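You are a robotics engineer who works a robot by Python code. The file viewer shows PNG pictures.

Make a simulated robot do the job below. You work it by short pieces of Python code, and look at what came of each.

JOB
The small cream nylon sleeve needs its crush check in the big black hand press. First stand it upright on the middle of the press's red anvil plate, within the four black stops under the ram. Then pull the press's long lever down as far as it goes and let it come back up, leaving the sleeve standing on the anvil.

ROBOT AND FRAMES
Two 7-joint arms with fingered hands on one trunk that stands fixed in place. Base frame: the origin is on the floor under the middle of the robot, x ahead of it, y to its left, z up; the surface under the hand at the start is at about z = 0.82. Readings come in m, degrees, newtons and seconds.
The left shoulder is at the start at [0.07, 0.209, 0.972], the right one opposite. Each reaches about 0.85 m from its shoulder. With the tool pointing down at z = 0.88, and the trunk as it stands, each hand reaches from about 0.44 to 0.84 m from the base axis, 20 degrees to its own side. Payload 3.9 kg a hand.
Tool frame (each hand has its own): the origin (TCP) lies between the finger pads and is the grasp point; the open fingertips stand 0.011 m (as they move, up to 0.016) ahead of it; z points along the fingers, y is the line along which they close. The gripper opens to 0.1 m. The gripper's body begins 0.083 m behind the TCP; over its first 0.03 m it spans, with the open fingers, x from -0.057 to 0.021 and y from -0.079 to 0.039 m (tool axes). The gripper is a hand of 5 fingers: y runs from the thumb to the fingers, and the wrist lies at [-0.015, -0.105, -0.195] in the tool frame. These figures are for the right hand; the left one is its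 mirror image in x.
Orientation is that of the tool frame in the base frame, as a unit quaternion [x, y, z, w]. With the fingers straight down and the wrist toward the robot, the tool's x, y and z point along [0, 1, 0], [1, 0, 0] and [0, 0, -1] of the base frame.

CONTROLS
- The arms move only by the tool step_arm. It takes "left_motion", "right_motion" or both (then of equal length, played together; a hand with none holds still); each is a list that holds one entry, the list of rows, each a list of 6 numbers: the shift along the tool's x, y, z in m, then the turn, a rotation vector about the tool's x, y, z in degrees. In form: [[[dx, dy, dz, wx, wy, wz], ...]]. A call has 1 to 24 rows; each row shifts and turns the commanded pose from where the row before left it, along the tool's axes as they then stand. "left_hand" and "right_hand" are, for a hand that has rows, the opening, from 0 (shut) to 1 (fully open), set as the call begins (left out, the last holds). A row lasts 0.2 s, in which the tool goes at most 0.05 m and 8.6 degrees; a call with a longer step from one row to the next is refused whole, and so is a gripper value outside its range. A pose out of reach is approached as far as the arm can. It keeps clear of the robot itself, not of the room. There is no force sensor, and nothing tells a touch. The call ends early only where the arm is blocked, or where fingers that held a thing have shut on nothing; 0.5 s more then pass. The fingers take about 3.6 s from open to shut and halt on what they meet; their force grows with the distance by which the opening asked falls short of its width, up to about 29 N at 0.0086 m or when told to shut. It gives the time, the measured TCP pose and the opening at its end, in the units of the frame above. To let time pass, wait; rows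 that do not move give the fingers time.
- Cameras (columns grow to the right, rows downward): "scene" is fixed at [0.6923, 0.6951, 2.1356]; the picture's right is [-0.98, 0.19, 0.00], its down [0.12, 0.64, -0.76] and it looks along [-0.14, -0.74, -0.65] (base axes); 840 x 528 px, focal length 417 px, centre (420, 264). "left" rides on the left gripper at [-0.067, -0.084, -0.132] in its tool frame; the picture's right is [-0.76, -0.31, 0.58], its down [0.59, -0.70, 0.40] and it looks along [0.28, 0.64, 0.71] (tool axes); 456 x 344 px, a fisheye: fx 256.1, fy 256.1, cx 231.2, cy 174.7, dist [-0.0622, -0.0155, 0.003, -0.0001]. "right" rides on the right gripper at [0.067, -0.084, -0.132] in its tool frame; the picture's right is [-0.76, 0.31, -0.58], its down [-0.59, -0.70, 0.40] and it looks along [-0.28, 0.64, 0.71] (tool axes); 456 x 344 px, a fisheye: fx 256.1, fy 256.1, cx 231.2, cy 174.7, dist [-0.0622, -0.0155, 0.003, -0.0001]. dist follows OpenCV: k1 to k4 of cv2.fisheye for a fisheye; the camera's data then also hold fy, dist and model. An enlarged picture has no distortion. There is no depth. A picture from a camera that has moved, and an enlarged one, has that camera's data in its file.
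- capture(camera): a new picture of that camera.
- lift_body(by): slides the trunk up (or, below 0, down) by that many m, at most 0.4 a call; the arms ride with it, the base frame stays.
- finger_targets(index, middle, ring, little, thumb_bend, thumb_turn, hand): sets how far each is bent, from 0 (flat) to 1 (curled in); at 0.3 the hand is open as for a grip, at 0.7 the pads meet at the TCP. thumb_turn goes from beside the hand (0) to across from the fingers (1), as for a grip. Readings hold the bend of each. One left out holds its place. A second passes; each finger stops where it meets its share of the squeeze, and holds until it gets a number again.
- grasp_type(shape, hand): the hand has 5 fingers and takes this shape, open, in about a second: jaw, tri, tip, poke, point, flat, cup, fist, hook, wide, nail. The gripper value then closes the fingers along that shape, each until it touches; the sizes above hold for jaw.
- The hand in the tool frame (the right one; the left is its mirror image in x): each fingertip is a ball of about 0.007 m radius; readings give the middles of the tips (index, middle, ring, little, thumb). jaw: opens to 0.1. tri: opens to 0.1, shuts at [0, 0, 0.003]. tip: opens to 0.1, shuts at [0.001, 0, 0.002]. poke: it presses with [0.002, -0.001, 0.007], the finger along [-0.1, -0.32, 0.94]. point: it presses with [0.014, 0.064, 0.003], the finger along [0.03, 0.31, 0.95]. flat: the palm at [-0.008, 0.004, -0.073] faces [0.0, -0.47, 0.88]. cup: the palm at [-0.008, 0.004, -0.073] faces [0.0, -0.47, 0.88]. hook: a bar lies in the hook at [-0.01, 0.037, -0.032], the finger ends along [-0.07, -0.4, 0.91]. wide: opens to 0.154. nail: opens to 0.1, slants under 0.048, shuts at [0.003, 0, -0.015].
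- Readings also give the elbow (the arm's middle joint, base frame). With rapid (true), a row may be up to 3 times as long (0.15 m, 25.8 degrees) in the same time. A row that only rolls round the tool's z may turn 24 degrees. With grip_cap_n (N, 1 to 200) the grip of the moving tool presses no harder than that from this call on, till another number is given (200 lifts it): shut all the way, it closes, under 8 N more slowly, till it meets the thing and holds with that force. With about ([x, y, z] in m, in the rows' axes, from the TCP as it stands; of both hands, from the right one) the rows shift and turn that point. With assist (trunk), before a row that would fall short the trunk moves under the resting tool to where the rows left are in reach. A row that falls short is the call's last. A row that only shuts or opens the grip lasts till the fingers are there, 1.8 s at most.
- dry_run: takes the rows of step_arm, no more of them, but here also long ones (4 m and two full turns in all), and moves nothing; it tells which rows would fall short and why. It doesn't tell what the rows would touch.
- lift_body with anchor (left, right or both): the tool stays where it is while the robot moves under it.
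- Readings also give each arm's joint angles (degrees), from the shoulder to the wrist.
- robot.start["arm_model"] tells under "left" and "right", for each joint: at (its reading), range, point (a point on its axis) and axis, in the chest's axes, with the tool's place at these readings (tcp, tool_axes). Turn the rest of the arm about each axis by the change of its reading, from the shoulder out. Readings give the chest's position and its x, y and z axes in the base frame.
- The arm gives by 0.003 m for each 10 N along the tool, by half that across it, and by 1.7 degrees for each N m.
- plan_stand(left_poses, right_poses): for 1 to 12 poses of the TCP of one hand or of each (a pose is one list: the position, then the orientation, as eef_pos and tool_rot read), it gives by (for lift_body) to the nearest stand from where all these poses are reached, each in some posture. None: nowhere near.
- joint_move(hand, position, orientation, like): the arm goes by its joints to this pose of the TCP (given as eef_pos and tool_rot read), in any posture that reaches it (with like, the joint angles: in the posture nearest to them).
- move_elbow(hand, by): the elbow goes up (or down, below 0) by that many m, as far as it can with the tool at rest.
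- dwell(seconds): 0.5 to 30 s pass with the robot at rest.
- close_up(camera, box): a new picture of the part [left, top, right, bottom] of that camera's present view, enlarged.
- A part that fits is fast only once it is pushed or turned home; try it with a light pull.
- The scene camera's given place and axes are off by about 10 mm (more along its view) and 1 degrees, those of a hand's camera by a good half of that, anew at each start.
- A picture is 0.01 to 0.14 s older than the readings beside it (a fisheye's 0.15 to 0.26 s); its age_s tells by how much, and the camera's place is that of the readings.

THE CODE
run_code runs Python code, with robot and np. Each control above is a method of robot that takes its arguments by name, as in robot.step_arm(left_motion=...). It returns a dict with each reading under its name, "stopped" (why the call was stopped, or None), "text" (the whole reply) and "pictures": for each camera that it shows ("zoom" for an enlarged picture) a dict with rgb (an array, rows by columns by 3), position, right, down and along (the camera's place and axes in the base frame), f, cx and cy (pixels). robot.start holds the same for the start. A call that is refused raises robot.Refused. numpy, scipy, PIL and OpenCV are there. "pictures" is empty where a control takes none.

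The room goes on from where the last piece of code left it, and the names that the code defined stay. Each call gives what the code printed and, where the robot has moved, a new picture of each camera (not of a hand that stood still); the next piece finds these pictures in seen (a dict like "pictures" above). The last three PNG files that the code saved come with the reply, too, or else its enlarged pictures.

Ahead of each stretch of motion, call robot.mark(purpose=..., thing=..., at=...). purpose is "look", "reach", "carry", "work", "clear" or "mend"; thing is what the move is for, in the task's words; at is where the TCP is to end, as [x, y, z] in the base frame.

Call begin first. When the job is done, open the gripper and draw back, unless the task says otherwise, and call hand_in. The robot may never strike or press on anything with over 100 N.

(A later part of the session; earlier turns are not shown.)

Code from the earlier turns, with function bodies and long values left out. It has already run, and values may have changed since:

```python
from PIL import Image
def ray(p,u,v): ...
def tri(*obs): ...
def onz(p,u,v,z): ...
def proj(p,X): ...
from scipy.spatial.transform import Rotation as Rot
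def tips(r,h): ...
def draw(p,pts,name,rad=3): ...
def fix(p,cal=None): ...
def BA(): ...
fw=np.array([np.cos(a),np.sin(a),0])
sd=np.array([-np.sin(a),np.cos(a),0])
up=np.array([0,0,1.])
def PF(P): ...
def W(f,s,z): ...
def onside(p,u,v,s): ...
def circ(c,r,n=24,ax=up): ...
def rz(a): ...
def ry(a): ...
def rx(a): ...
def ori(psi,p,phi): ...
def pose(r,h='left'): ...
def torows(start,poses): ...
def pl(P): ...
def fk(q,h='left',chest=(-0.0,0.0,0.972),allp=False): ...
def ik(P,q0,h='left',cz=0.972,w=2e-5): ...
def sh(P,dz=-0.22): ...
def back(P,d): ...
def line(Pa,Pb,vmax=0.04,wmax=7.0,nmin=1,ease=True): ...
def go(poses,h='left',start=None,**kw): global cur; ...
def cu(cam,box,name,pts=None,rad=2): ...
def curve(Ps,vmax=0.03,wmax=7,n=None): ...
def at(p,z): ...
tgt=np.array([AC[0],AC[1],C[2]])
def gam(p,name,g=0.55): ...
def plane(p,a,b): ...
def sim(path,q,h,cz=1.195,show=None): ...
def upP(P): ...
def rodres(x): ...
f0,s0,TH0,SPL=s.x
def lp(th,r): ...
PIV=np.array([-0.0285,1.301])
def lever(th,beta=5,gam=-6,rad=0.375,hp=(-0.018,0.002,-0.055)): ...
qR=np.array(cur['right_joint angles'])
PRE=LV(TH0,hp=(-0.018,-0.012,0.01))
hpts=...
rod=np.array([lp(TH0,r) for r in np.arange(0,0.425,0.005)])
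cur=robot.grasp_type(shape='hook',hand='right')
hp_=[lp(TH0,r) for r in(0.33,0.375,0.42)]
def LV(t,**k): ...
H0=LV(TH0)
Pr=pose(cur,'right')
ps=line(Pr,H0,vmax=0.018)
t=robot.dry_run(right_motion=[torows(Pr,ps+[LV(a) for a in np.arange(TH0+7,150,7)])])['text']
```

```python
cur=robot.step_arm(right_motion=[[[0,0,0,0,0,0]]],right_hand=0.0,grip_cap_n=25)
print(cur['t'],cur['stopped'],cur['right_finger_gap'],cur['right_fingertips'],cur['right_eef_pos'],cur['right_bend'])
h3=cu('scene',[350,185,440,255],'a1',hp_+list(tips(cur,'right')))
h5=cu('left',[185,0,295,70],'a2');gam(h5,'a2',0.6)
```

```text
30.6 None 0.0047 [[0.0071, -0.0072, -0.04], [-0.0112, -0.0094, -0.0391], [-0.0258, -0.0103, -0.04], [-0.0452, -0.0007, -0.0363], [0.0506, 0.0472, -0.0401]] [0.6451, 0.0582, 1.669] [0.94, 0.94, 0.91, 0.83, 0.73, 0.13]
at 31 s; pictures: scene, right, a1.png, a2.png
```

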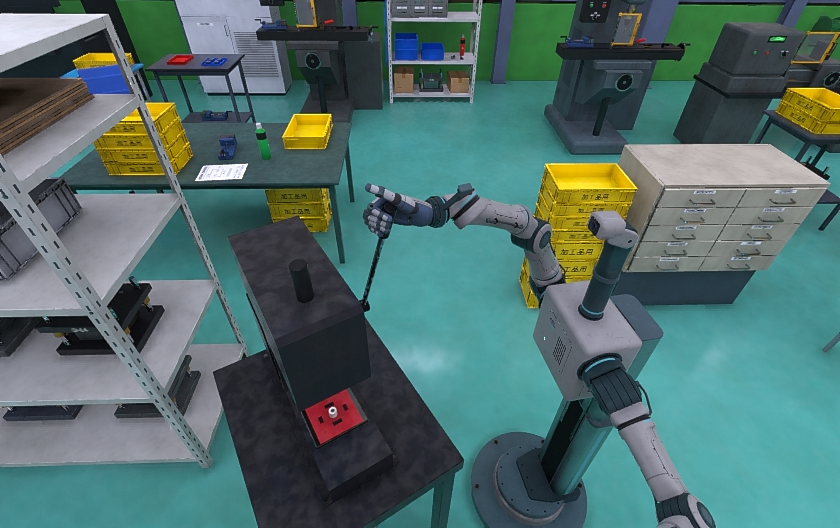

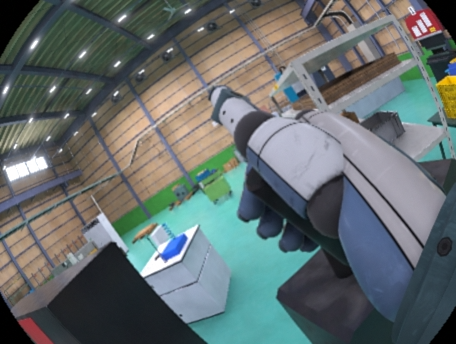

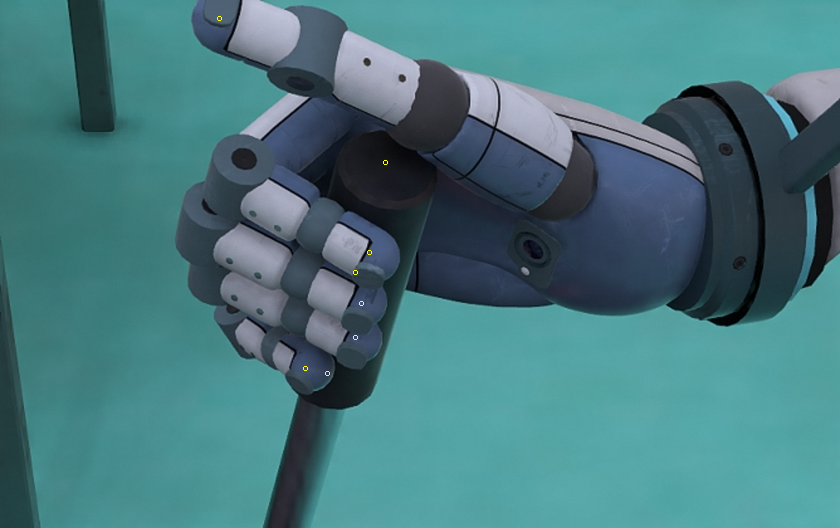

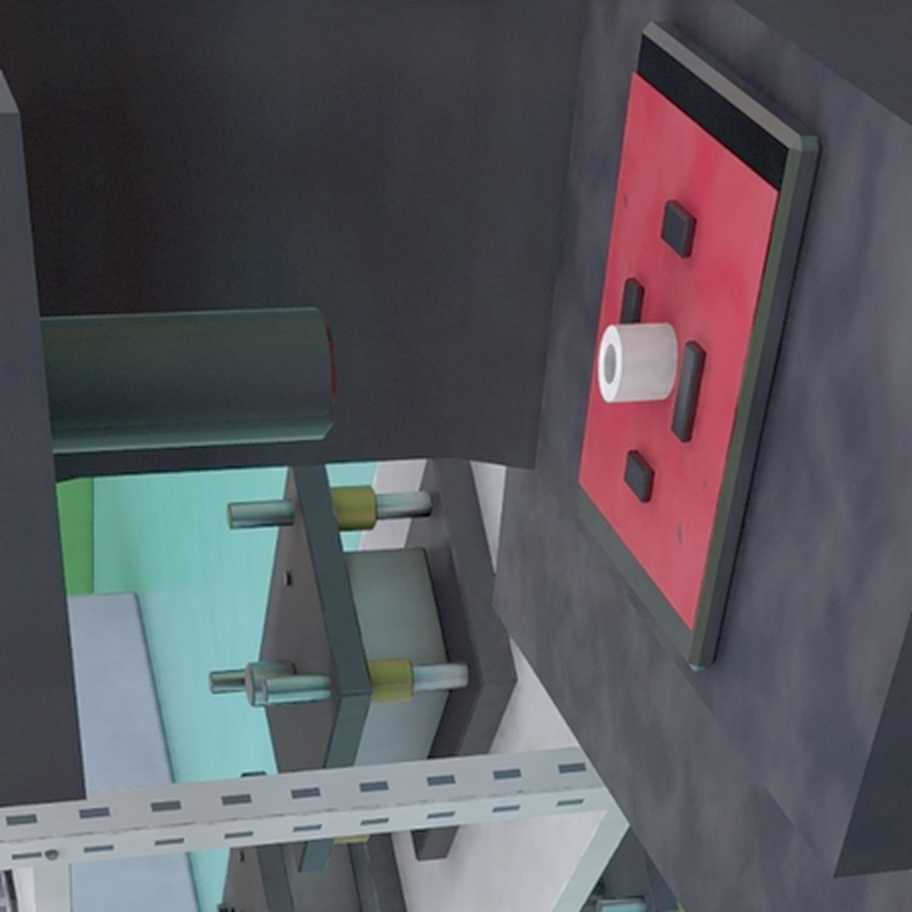

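```python
AX=np.cross(up,fw)   # lever turns about this axis
HP=W(PIV[0],0.15,PIV[1])
def rotP(P,a):
    Rr=Rot.from_rotvec(np.radians(a)*AX).as_matrix();return HP+Rr@(P[0]-HP),Rr@P[1]
Pgrip=pose(cur,'right')
BASE=(H0[0]-0.0015*sd,H0[1])
cmd=H0;ang=0.0
def state():
    p,R=pose(cur,'right');hp=np.array([-0.018,0.002,-0.058])
    def pol(P):
        d=P[0]+P[1]@hp-HP;return np.degrees(np.arctan2(d@fw,d[2])),np.hypot(d@fw,d[2]),d@sd
    m=pol((p,R));c=pol(cmd)
    return dict(cmd=round(ang,1),lag_deg=round(c[0]-m[0],2),lag_mm=round(np.radians(c[0]-m[0])*m[1]*1000,1),dr=round((m[1]-c[1])*1000,1),ds=round((m[2]-c[2])*1000,1),rot=np.degrees(Rot.from_matrix(cmd[1].T@R).as_rotvec()).round(1),bend=cur['right_bend'])
def arc(a1,n,ease=True):
    global cmd,ang
    u=np.arange(1,n+1)/n
    if ease:u=0.4*u+0.6*(1-np.cos(np.pi*u))/2
    ps=[rotP(BASE,ang+(a1-ang)*v) for v in u]
    t=robot.dry_run(right_motion=[torows(cmd,ps)])['text'];assert t.startswith('every'),t
    go(ps,'right',start=cmd);cmd=ps[-1];ang=a1
    s=state();print(s);return s
robot.mark(purpose='work',thing="press's long lever",at=[float(v) for v in rotP(BASE,40)[0]])
arc(40,12)
h6=cu('left',[185,0,295,70],'a2');gam(h6,'a2',0.6)
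print([(z,(2*proj(fix(h6),at(tgt,z))).round()) for z in (0.9225,0.945,0.96,0.98,1.0,1.02,1.04,1.06)])
```

```text
t 33.5 stopped None pos [0.577 0.247 1.476] err mm [ 3.269  4.968 -1.345] rot err 0.15 gap 0.0024 q [164.3, -14.7, 49.0, 72.1, -104.6, -40.6, 151.1] chest [-0.0003, 0.0008, 1.192]
{'cmd': 40, 'lag_deg': np.float64(-0.43), 'lag_mm': np.float64(-2.9), 'dr': np.float64(2.5), 'ds': np.float64(-4.8), 'rot': array([-0. , -0.1,  0.1]), 'bend': [1.0, 1.0, 0.96, 0.87, 0.73, 0.12]}
[(0.9225, array([665., 353.])), (0.945, array([610., 355.])), (0.96, array([574., 357.])), (0.98, array([524., 359.])), (1.0, array([474., 361.])), (1.02, array([424., 363.])), (1.04, array([372., 366.])), (1.06, array([320., 368.]))]
at 33 s; pictures: scene, right, a2.png
```

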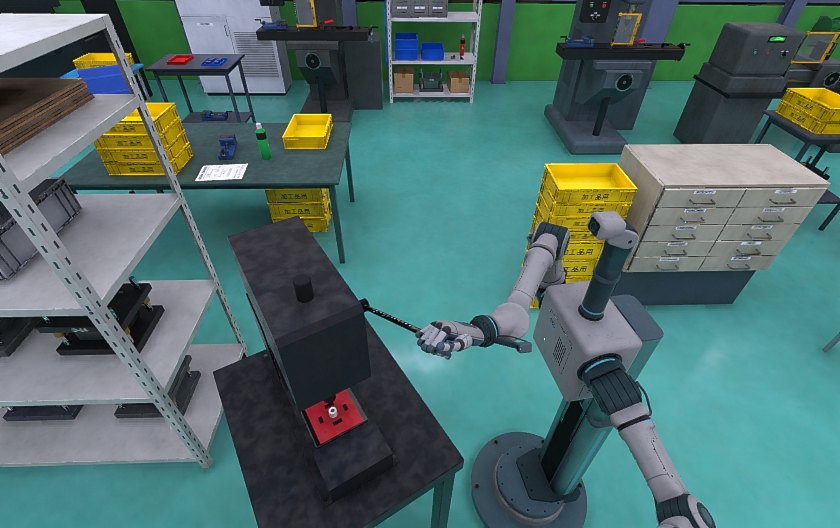

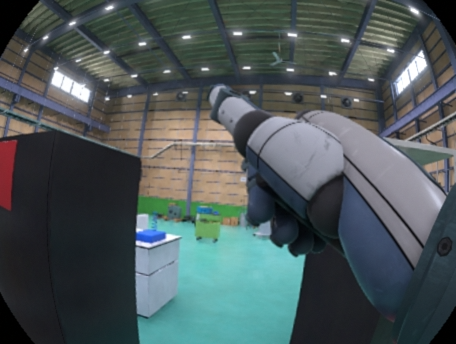

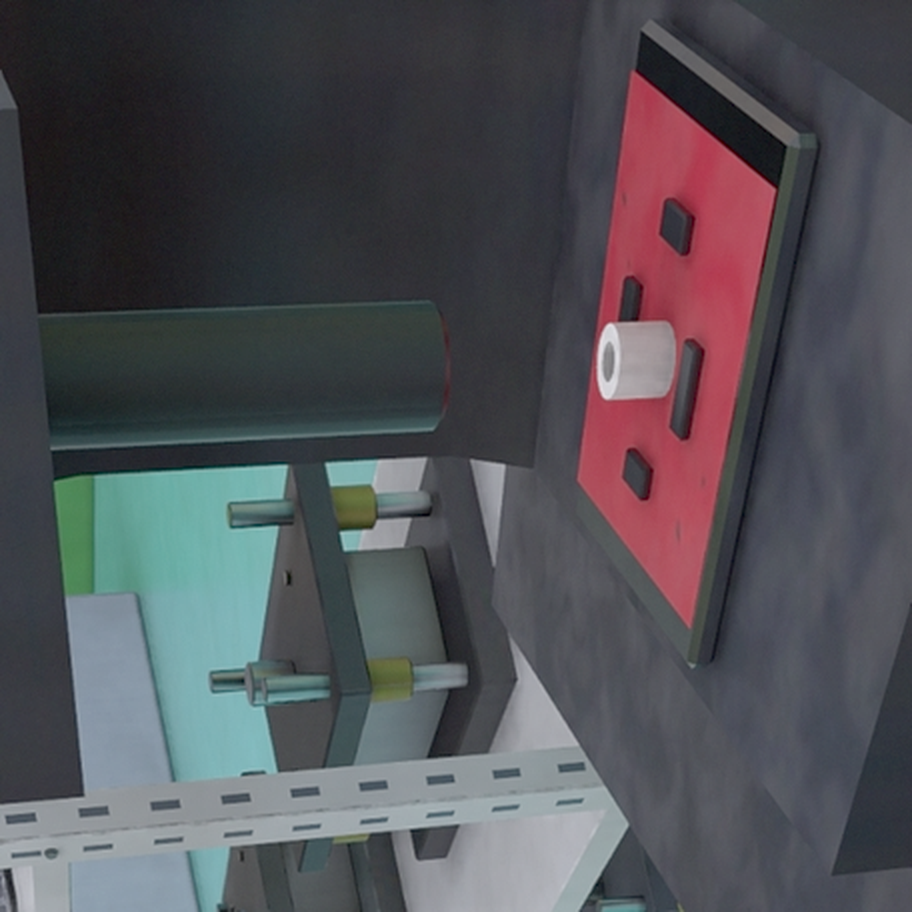

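```python
print(cur['right_fingertips'],cur['right_eef_pos'])
h7=cu('scene',[400,305,480,370],'a1',[lp(TH0+40,r) for r in np.arange(0.2,0.43,0.02)]+list(tips(cur,'right')))
h8=cu('right',[220,130,380,290],'a2');gam(h8,'a2',0.5)
```

```text
[[0.0072, -0.0118, -0.0465], [-0.0105, -0.0149, -0.0497], [-0.026, -0.0141, -0.0472], [-0.0434, -0.0043, -0.0424], [0.0501, 0.0465, -0.0394]] [0.577, 0.2468, 1.4755]
at 33 s; pictures: a1.png, a2.png
```

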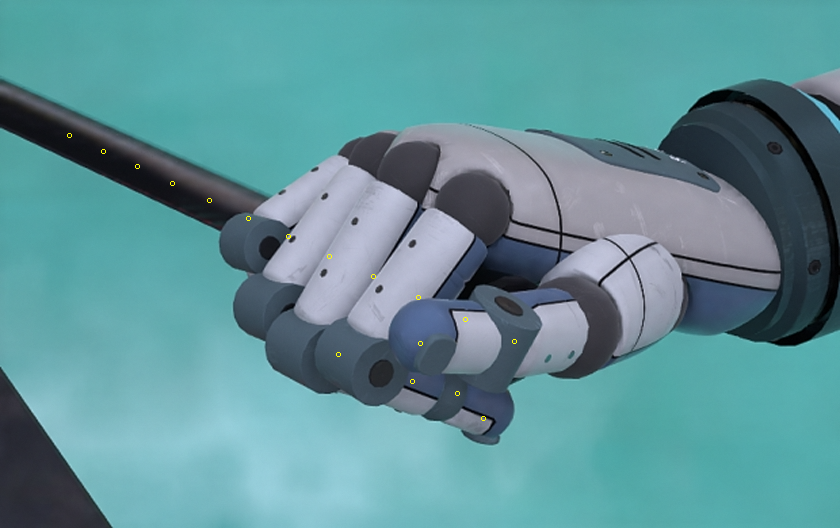

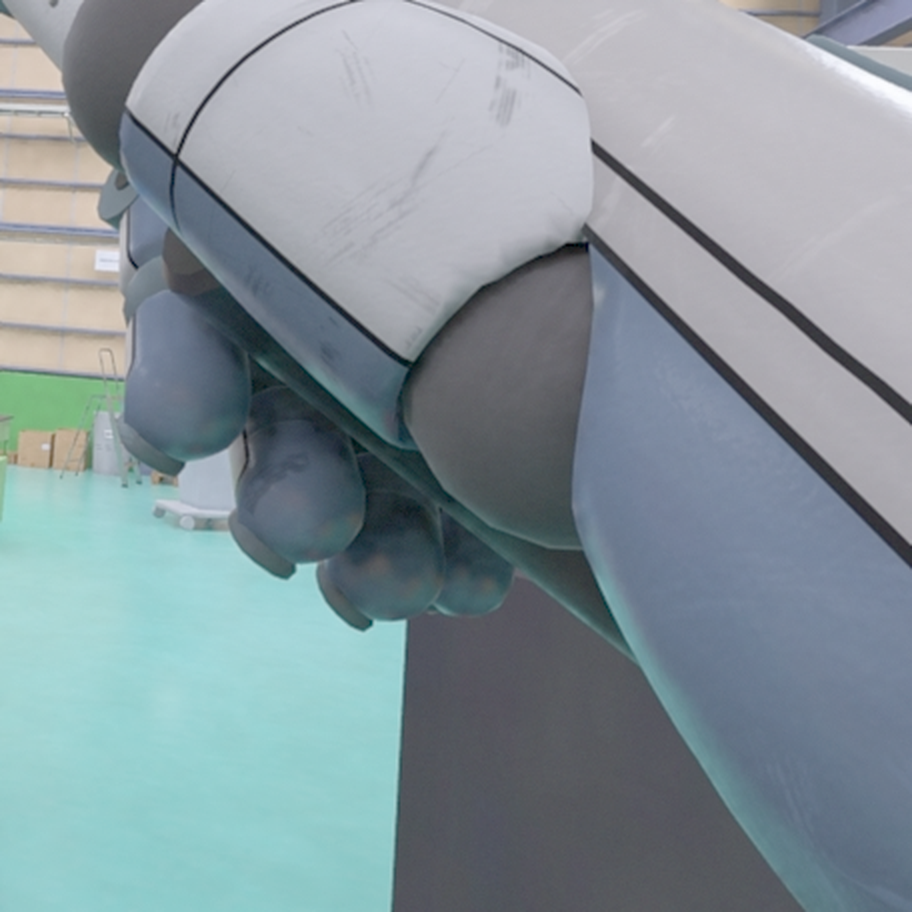

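```python
robot.mark(purpose='work',thing="press's long lever",at=[float(v) for v in rotP(BASE,101)[0]])
log=[state()]
def stepa(da):
    global cmd,ang,cur
    P=rotP(BASE,ang+da)
    cur=robot.step_arm(right_motion=[torows(cmd,[P])]);cmd=P;ang+=da
    s=state();log.append(s);print(cur['t'],cur['stopped'],s['cmd'],'lag',s['lag_mm'],'dr',s['dr'],'ds',s['ds'],s['rot'],cur['right_finger_gap'],cur['right_joint angles'])
    return s
print(robot.dry_run(right_motion=[torows(cmd,[rotP(BASE,a) for a in range(44,116,4)])])['text'])
da=2.4
while ang<95:
    base=np.median([l['lag_mm'] for l in log[-5:]])
    s=stepa(da)
    if cur['stopped'] or s['lag_mm']-base>3.2 or abs(s['dr']-2.5)>6 or abs(s['ds']+4.8)>6 or s['lag_mm']>5: break
    da=1.2 if s['lag_mm']-base>2.0 else 2.4
h6=cu('left',[185,0,295,70],'a2');gam(h6,'a2',0.6)
```

```text
every row is in reach
right fingertips at the last pose, as now bent (base frame): [[0.558, 0.158, 1.012], [0.56, 0.144, 1.023], [0.567, 0.134, 1.033], [0.578, 0.13, 1.05], [0.563, 0.231, 1.018]]
34.2 None 42.4 lag -3.0 dr 2.7 ds -4.2 [ 0.1 -0.2  0.1] 0.0021 [161.9, -13.8, 52.1, 73.8, -108.4, -44.4, 151.7]
35.1 None 44.8 lag -3.2 dr 1.8 ds -5.3 [ 0.1 -0.  -0.2] 0.002 [159.5, -12.9, 54.7, 75.4, -112.3, -47.5, 151.7]
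35.8 None 47.2 lag -3.1 dr 2.3 ds -6.1 [ 0.3 -0.2 -0.1] 0.0021 [156.8, -11.9, 57.3, 76.9, -115.2, -50.9, 150.9]
36.4 None 49.6 lag -2.1 dr 3.3 ds -4.9 [ 0.1 -0.2  0. ] 0.0021 [153.6, -11.4, 59.9, 78.1, -118.1, -55.0, 150.2]
37.1 None 52.0 lag -3.1 dr 0.8 ds -5.1 [-0. -0.  0.] 0.0021 [150.3, -10.7, 62.3, 79.5, -121.0, -58.5, 149.2]
37.7 None 54.4 lag -1.5 dr 2.5 ds -5.9 [-0.  -0.3 -0.1] 0.0021 [147.1, -10.1, 64.4, 80.6, -123.7, -61.5, 147.5]
38.4 None 56.8 lag -1.9 dr 1.1 ds -6.1 [ 0.1  0.2 -0.2] 0.0021 [143.6, -9.5, 66.2, 82.1, -126.7, -64.4, 146.2]
39.0 None 59.2 lag -2.1 dr 1.7 ds -4.6 [ 0.1  0.1 -0.1] 0.0018 [143.2, -10.3, 65.1, 83.2, -127.8, -65.5, 146.8]
39.6 None 61.6 lag -1.5 dr 2.0 ds -5.6 [ 0.4 -0.2  0. ] 0.0018 [142.9, -11.2, 64.1, 84.4, -128.5, -66.3, 147.0]
40.2 None 64.0 lag -3.4 dr 1.9 ds -6.2 [ 0.4  0.1 -0. ] 0.0018 [142.5, -12.0, 62.9, 85.5, -129.8, -67.1, 147.4]
40.9 None 66.4 lag -2.8 dr 1.2 ds -5.9 [ 0.4 -0.1 -0.2] 0.0018 [140.1, -11.8, 63.2, 86.5, -131.8, -69.2, 146.2]
41.5 None 68.8 lag -2.4 dr 1.3 ds -6.3 [ 0.3  0.1 -0.2] 0.0018 [139.4, -12.6, 61.9, 87.5, -133.2, -69.8, 146.6]
42.2 None 71.2 lag -2.0 dr 1.3 ds -5.7 [ 0.4  0.  -0.1] 0.0018 [135.5, -11.6, 63.2, 88.2, -135.7, -72.2, 143.8]
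42.9 None 73.6 lag -2.1 dr 2.2 ds -6.0 [0.5 0.2 0.1] 0.0018 [134.8, -12.3, 61.7, 89.2, -136.7, -73.3, 144.3]
43.4 None 76.0 lag -2.1 dr 2.1 ds -4.6 [ 0.3  0.1 -0.2] 0.0018 [134.1, -12.9, 60.0, 90.2, -138.3, -74.4, 144.8]
44.2 None 78.4 lag -1.5 dr 2.3 ds -5.3 [ 0.5  0.1 -0.2] 0.0018 [133.6, -13.5, 58.4, 90.9, -139.2, -74.6, 144.5]
44.8 None 80.8 lag -1.5 dr 1.8 ds -5.3 [ 0.5 -0.2 -0.3] 0.0018 [130.9, -13.1, 58.1, 91.6, -141.1, -76.4, 142.9]
45.5 None 83.2 lag -2.8 dr 2.6 ds -5.4 [ 0.5 -0.3 -0. ] 0.0018 [130.0, -13.7, 56.3, 92.2, -142.1, -77.5, 143.1]
46.1 None 85.6 lag -2.2 dr 2.9 ds -5.4 [ 0.6 -0.   0.1] 0.0018 [129.2, -14.2, 54.6, 92.7, -143.4, -78.0, 143.2]
46.8 None 88.0 lag -2.3 dr 2.9 ds -5.9 [ 0.3  0.1 -0. ] 0.0018 [125.4, -12.9, 54.7, 93.0, -146.6, -79.5, 140.6]
47.6 None 90.4 lag -1.2 dr 1.6 ds -4.8 [0.4 0.2 0. ] 0.0018 [124.7, -13.2, 52.8, 93.5, -147.8, -79.9, 140.5]
48.2 None 92.8 lag -2.5 dr 1.9 ds -6.0 [ 0.4  0.1 -0.2] 0.0018 [123.8, -13.6, 50.8, 94.0, -148.8, -80.7, 140.3]
48.8 None 95.2 lag -2.4 dr 3.4 ds -4.7 [ 0.7  0.3 -0.1] 0.0018 [123.0, -13.9, 48.9, 94.3, -149.9, -81.0, 140.2]
at 49 s; pictures: scene, right, a2.png
```

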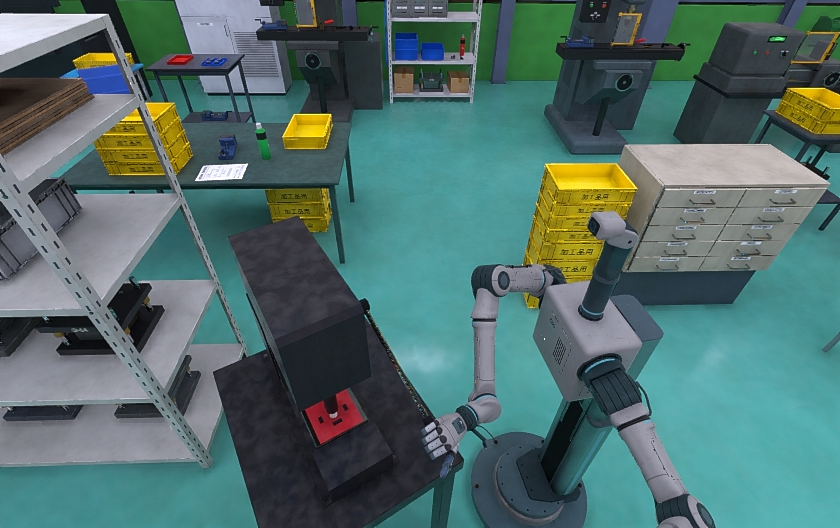

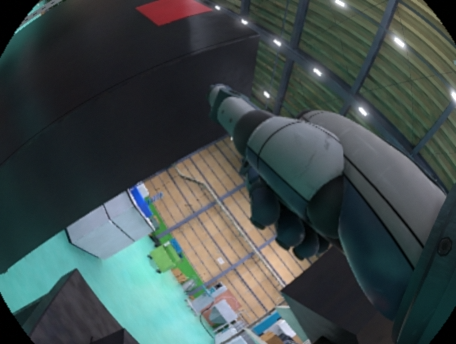

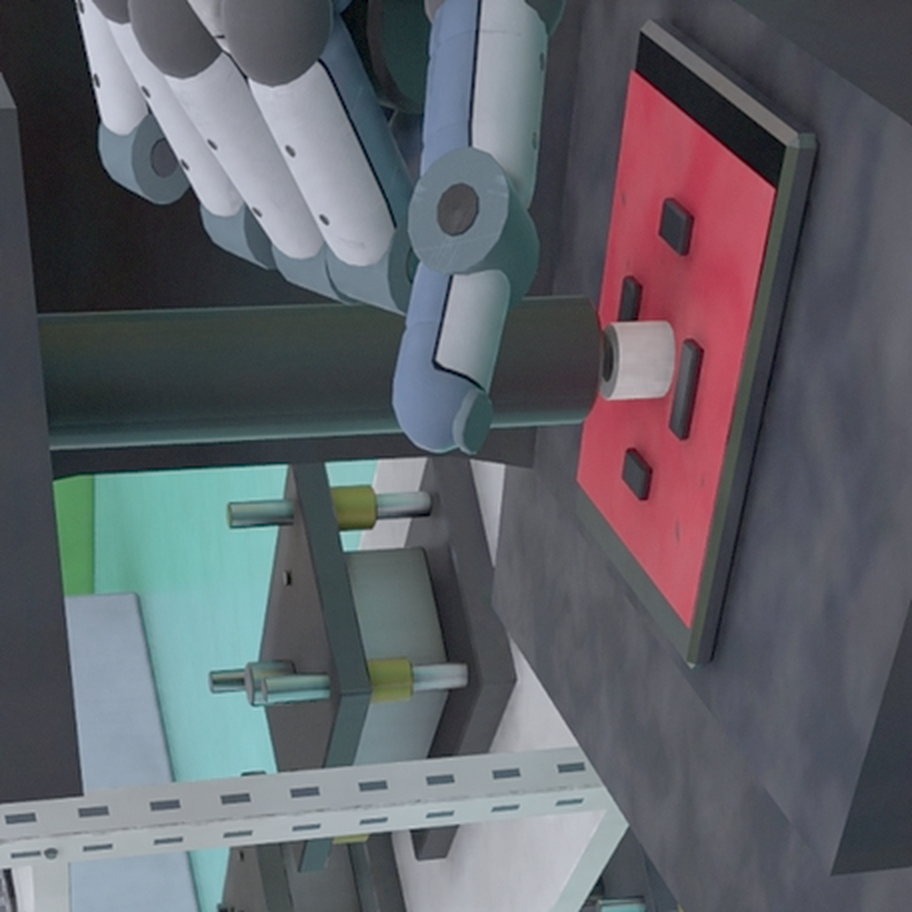

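```python
for da in (2.4,2.0,1.2,1.0,1.0,1.0,1.0):
    s=stepa(da)
    if cur['stopped'] or s['lag_mm']+2.1>2.5 or s['rot'][0]>1.3: break
h6=cu('left',[235,0,285,45],'a2');gam(h6,'a2',0.6)
h9=cu('scene',[310,390,360,435],'a1')
```

```text
49.5 None 97.6 lag -3.1 dr 2.7 ds -5.5 [0.2 0.2 0. ] 0.0018 [122.0, -14.2, 46.8, 94.4, -151.3, -81.7, 140.3]
50.1 None 99.6 lag -2.1 dr 2.8 ds -4.0 [ 0.4  0.2 -0.1] 0.0018 [121.4, -14.4, 45.0, 94.7, -152.3, -81.9, 140.1]
50.8 None 100.8 lag -0.5 dr 2.6 ds -6.0 [ 0.5  0.1 -0.1] 0.0018 [121.0, -14.6, 44.0, 94.6, -152.9, -82.1, 139.9]
51.5 None 101.8 lag 4.9 dr 2.1 ds -6.1 [0.9 0.5 0.2] 0.0018 [121.2, -14.6, 43.8, 94.7, -152.7, -81.4, 139.3]
at 51 s; pictures: scene, right, a2.png, a1.png
```

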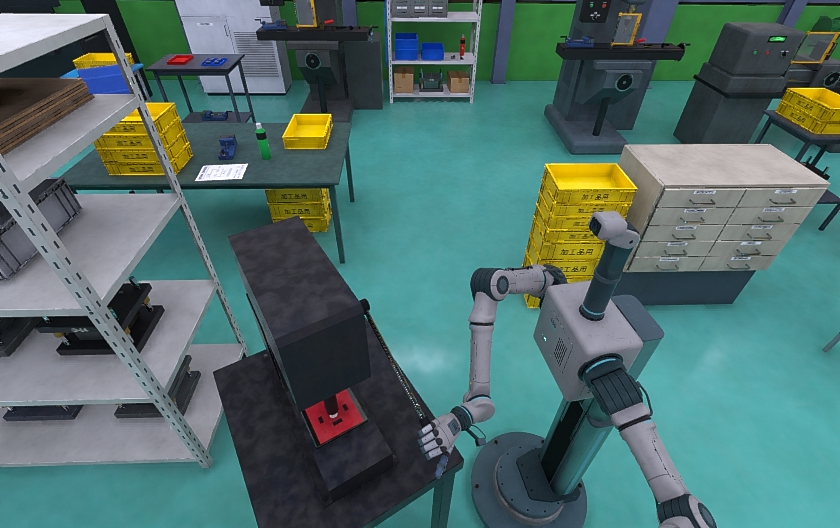

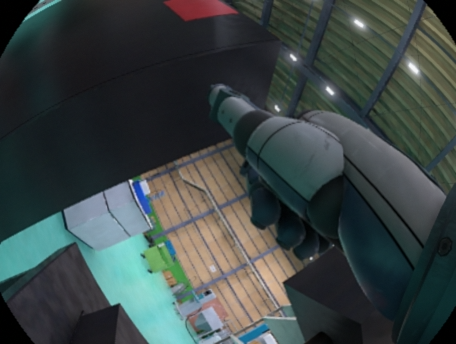

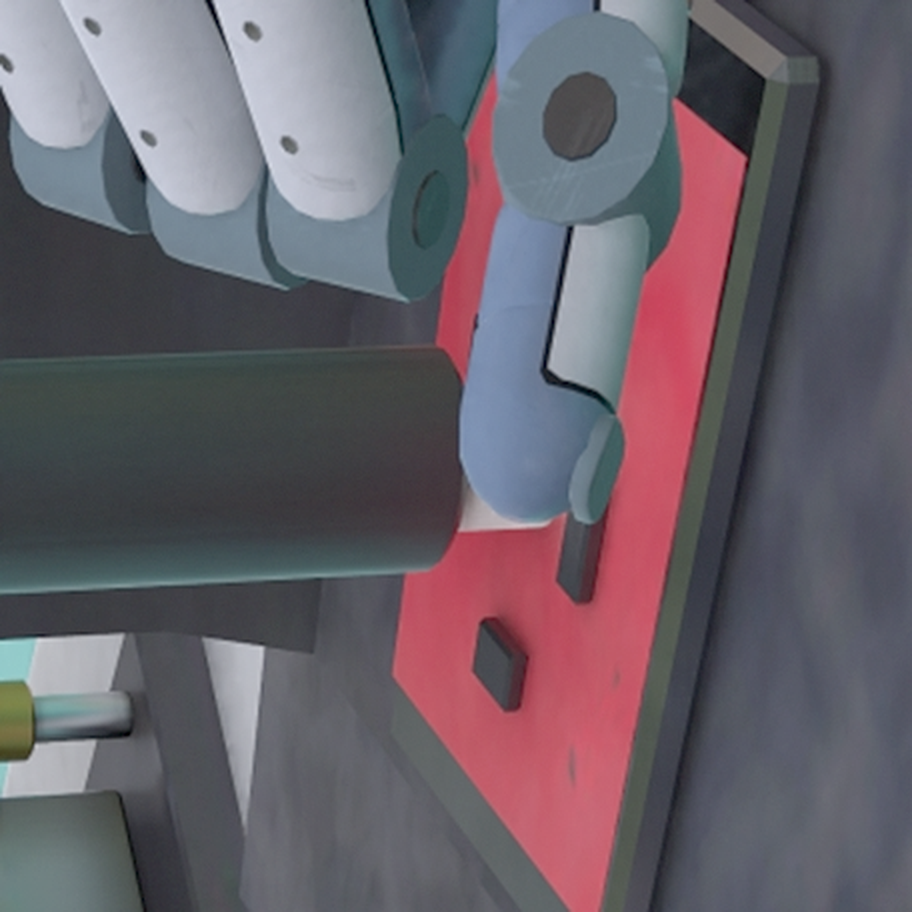

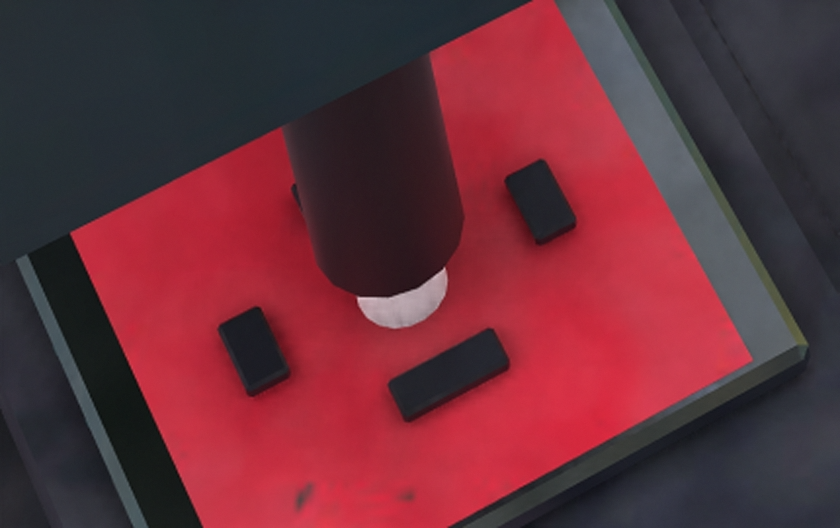

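```python
k0=cu('scene',[385,350,465,470],'a0')
s=stepa(0.5)
k1=cu('scene',[385,350,465,470],'a0')
h10=cu('scene',[310,390,360,435],'a1',circ(at(tgt,0.945),0.0195),1)
def edge(p):
    g=p['rgb'][270:320,385:415].astype(float).mean(axis=(1,2));m=(g[:5].mean()+g[-5:].mean())/2;i=np.argmax(g>m);return 270+i-1+(m-g[i-1])/(g[i]-g[i-1])
print(edge(h9),edge(h10))
Image.fromarray(np.clip(abs(k0['rgb'].astype(int)-k1['rgb'])*4,0,255).astype(np.uint8)).save('a2.png')
```

```text
52.0 None 102.3 lag 7.7 dr 2.7 ds -4.4 [1.3 0.1 0.3] 0.0018 [121.4, -14.7, 43.9, 94.8, -151.9, -81.5, 138.7]
293.22667984189724 293.2109523809524
at 52 s; pictures: scene, a0.png, a1.png, a2.png
```

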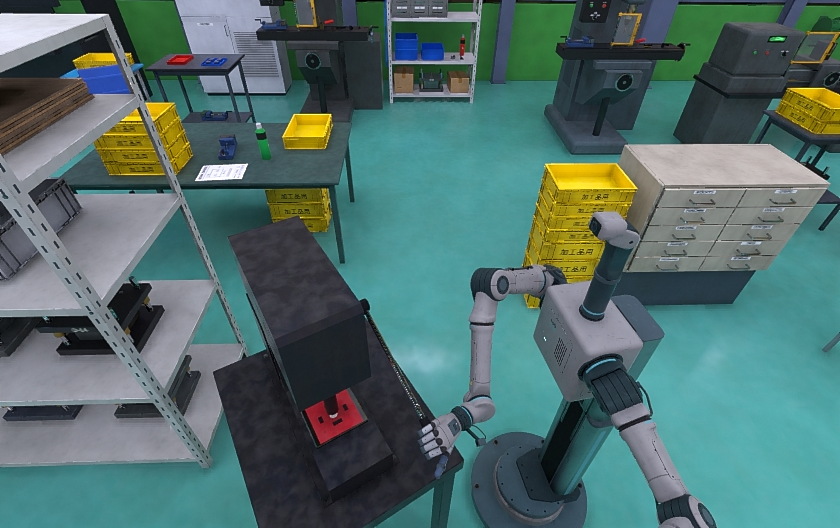

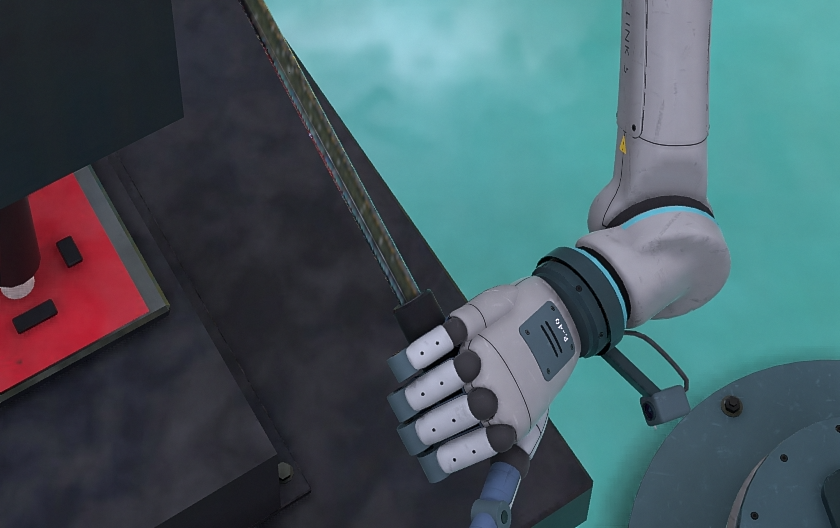

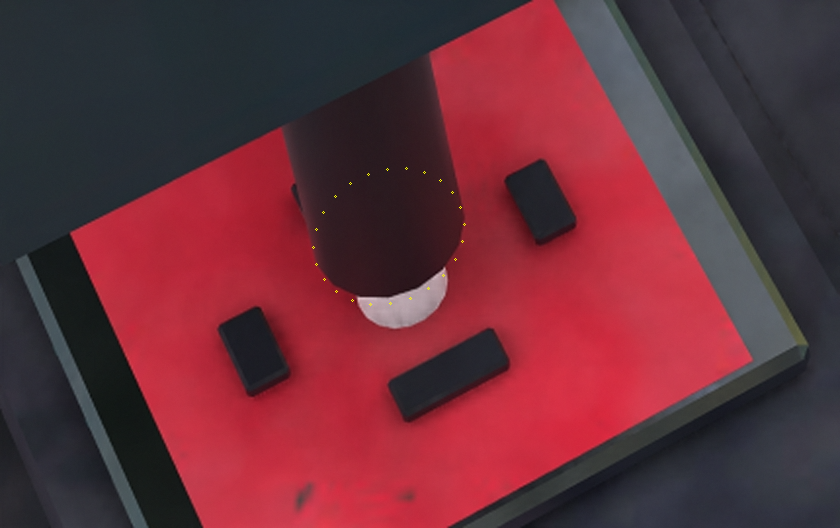

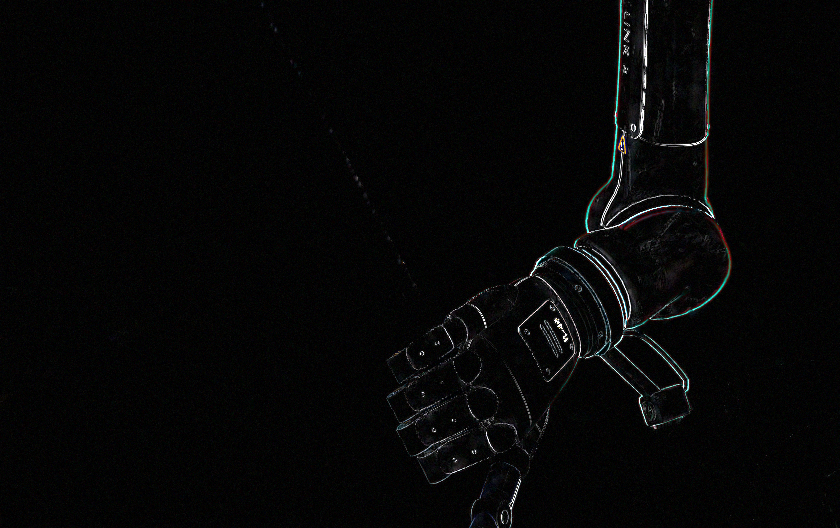

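```python
robot.mark(purpose='work',thing="press's long lever",at=[float(v) for v in rotP(BASE,1.8)[0]])
arc(1.8,24)
m1=cu('scene',[350,185,440,255],'a1',hp_)
m2=cu('left',[185,0,295,70],'a2');gam(m2,'a2',0.6)
```

```text
t 57.3 stopped None pos [0.642 0.077 1.662] err mm [ 1.175  9.104 -2.169] rot err 1.53 gap 0.0018 q [137.4, 1.7, 98.7, 38.1, -100.8, -56.6, 120.2] chest [-0.0003, 0.0038, 1.1922]
{'cmd': 1.8, 'lag_deg': np.float64(-1.07), 'lag_mm': np.float64(-7.2), 'dr': np.float64(2.1), 'ds': np.float64(-4.6), 'rot': array([ 0.8, -0.9, -0.9]), 'bend': [1.0, 1.0, 0.99, 0.89, 0.73, 0.13]}
at 57 s; pictures: scene, right, a1.png, a2.png
```

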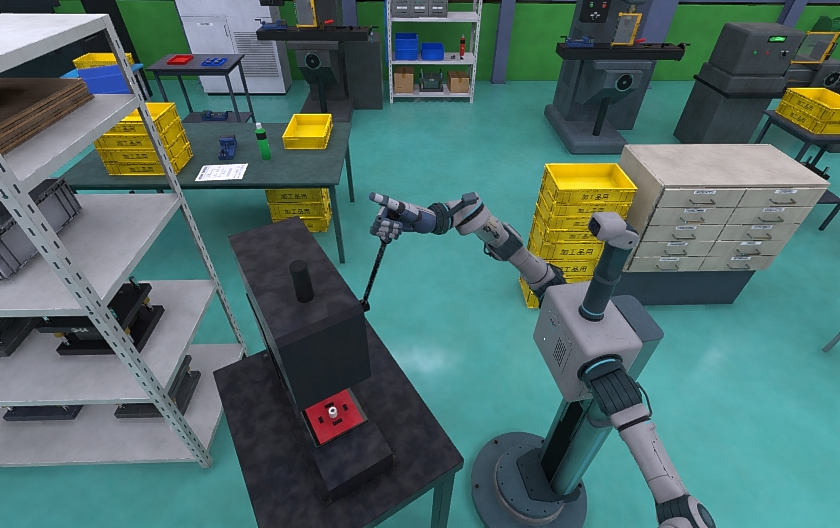

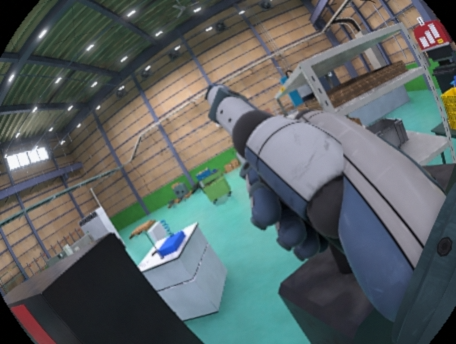

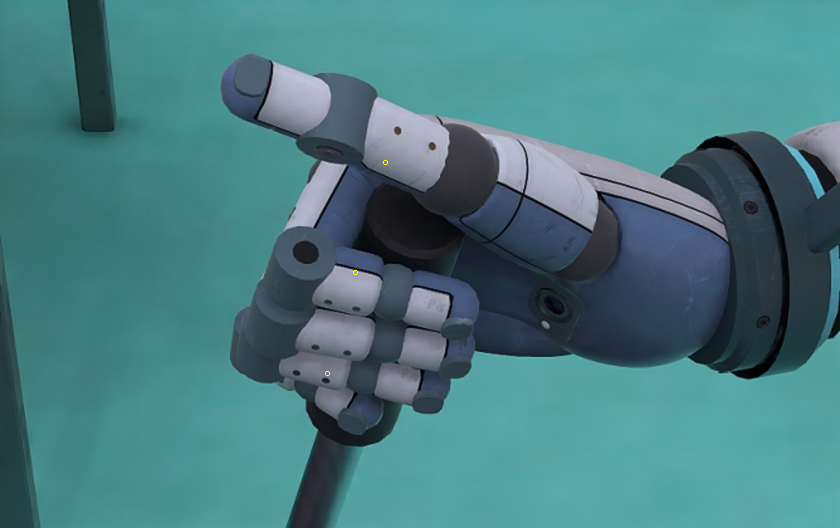

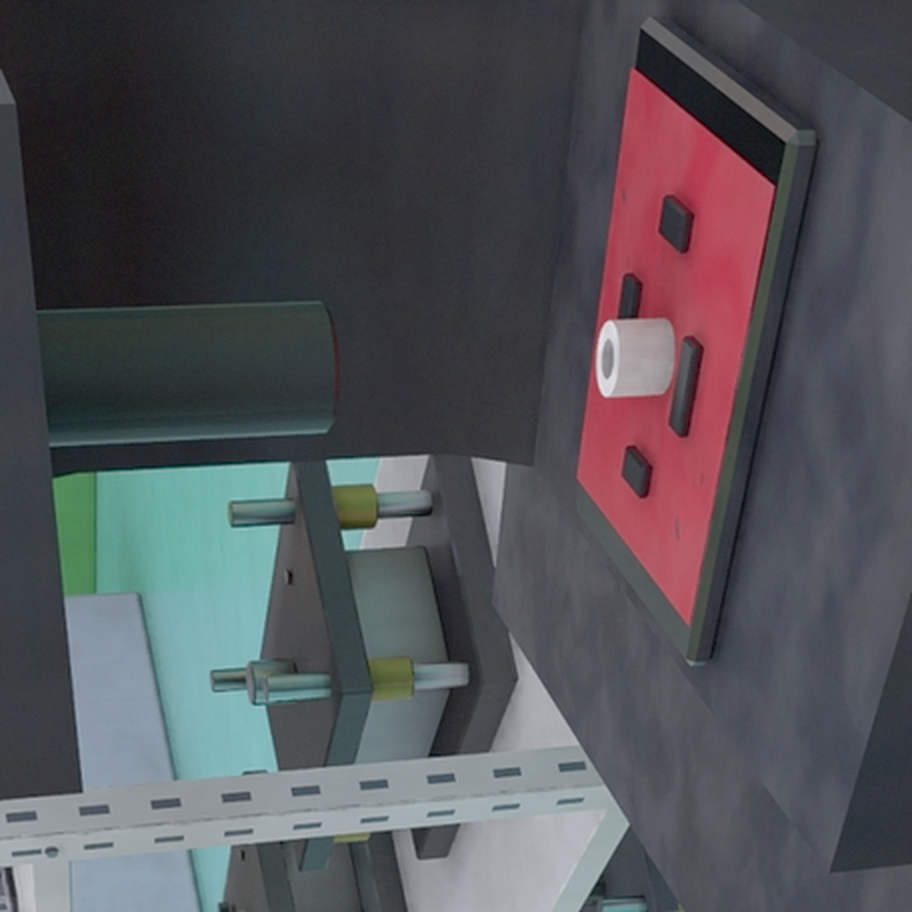

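```python
Pr=pose(cur,'right')
ps=[rotP(Pr,-a) for a in(0.6,1.2,1.7,2.0,2.2,2.3,2.4)]
robot.mark(purpose='clear',thing="press's long lever",at=[float(v) for v in ps[-1][0]])
go(ps,'right',right_hand=1.0)
print(cur['right_fingertips'],cur['right_bend'])
m1=cu('scene',[350,185,440,255],'a1',hp_)
```

```text
t 59.1 stopped None pos [0.645 0.053 1.671] err mm [-2.901 -9.145  1.26 ] rot err 1.54 gap 0.0398 q [137.6, 2.6, 98.5, 37.0, -100.3, -56.4, 121.8] chest [-0.0006, 0.0008, 1.1919]
[[0.0096, 0.0394, -0.0099], [-0.0102, 0.0438, -0.0034], [-0.0286, 0.0395, -0.0083], [-0.048, 0.0291, -0.0233], [0.0481, 0.0489, -0.0401]] [0.49, 0.42, 0.47, 0.58, 0.74, 0.13]
at 59 s; pictures: scene, right, left, a1.png
```

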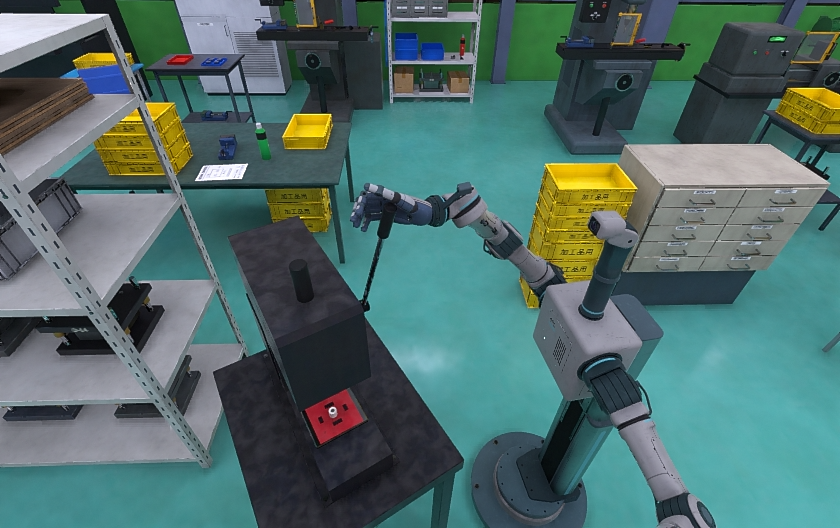

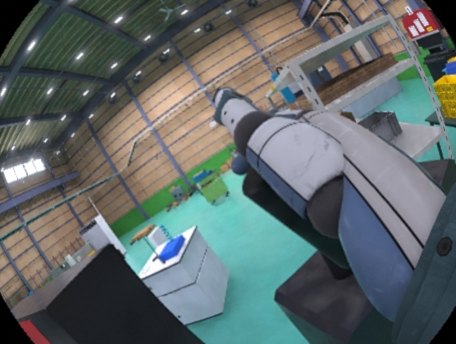

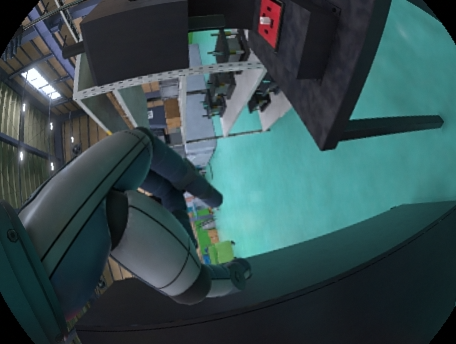

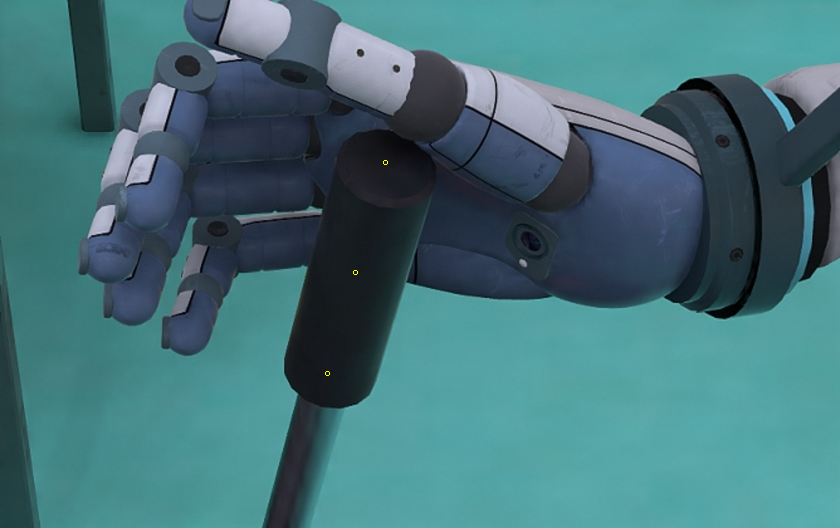

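```python
Pr=pose(cur,'right')
way=[Pr,(Pr[0]+Pr[1]@np.array([0,0.004,-0.075]),Pr[1]),(Pr[0]+Pr[1]@np.array([-0.03,-0.02,-0.19]),Pr[1])]
ps=curve(way,vmax=0.035)
t=robot.dry_run(right_motion=[torows(Pr,ps)])['text'];print(t);assert t.startswith('every')
robot.mark(purpose='clear',thing="press's long lever",at=[float(v) for v in ps[-1][0]])
go(ps,'right')
n1=cu('scene',[310,390,360,435],'a1',circ(tgt,0.012),1)
n2=cu('scene',[290,170,470,330],'a2',hp_)
n3=cu('left',[185,0,295,70],'a3');gam(n3,'a3',0.6)
```

```text
every row is in reach
right fingertips at the last pose, as now bent (base frame): [[0.529, -0.112, 1.679], [0.54, -0.115, 1.661], [0.536, -0.121, 1.644], [0.522, -0.132, 1.623], [0.508, -0.127, 1.721]]
t 61.1 stopped None pos [ 0.51  -0.082  1.657] err mm [ 2.653 -0.575 -1.339] rot err 0.23 gap 0.0398 q [143.5, 41.2, 101.3, 86.3, -91.6, -73.1, 135.9] chest [-0.0001, 0.0006, 1.1919]
at 61 s; pictures: scene, right, a1.png, a2.png, a3.png
```

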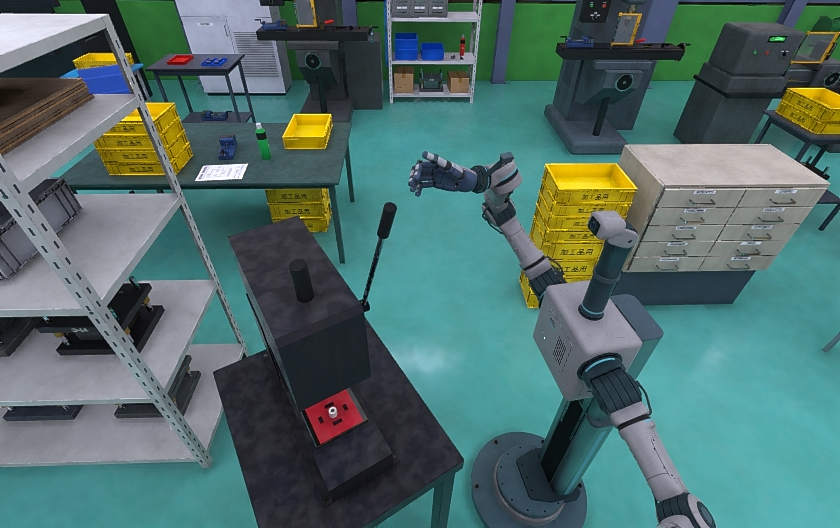

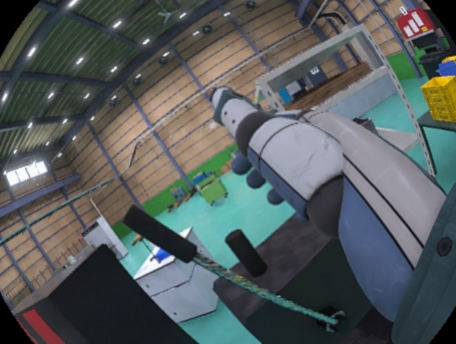

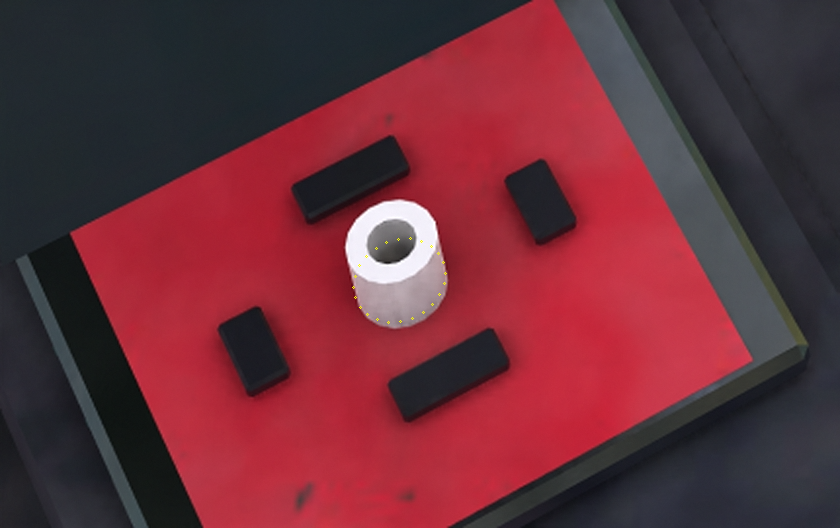

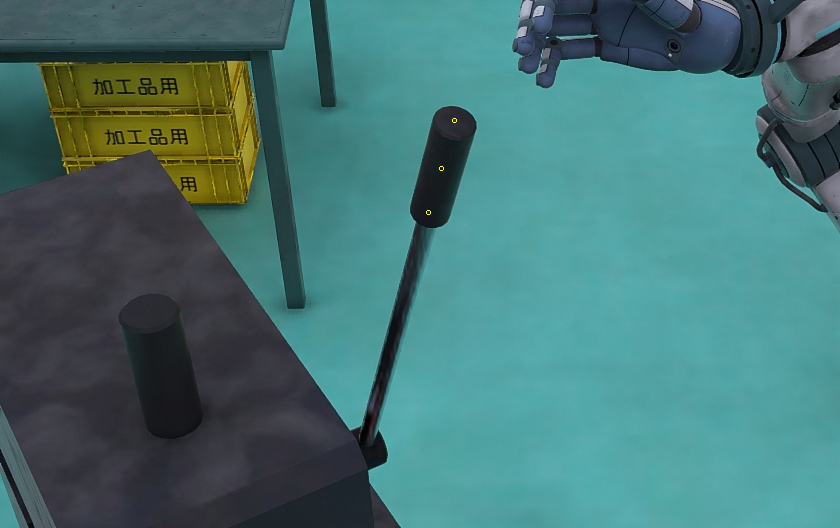

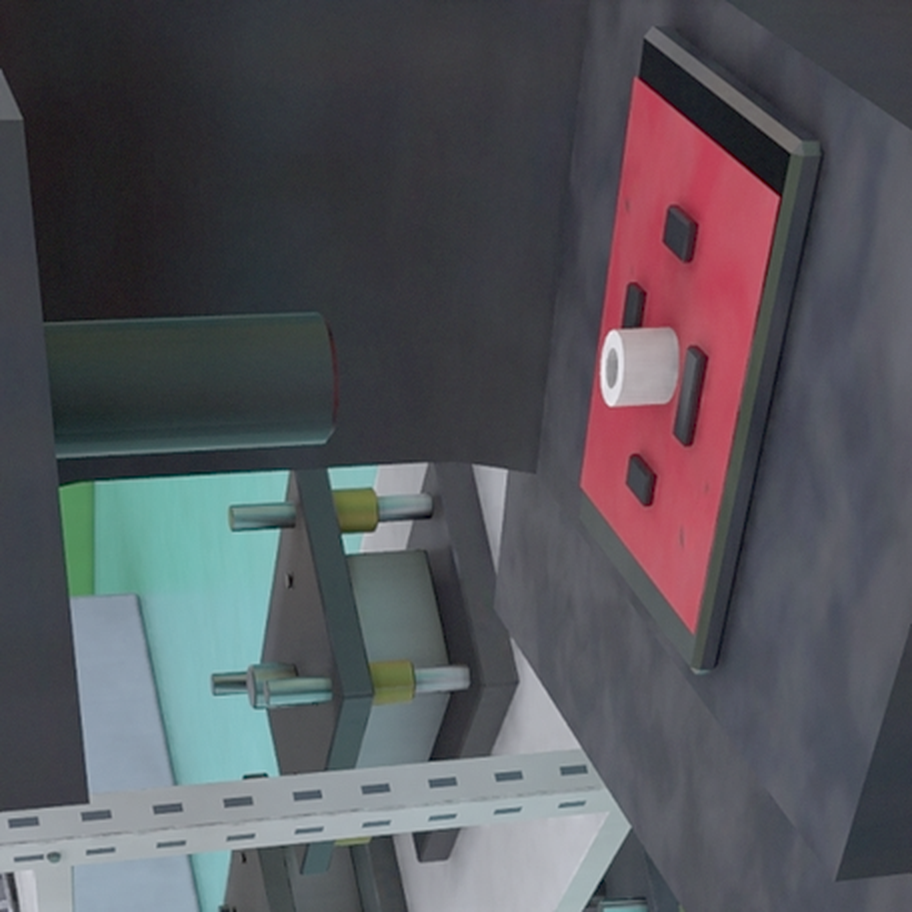

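Request:
hand_in()

```text
Handed in.
```

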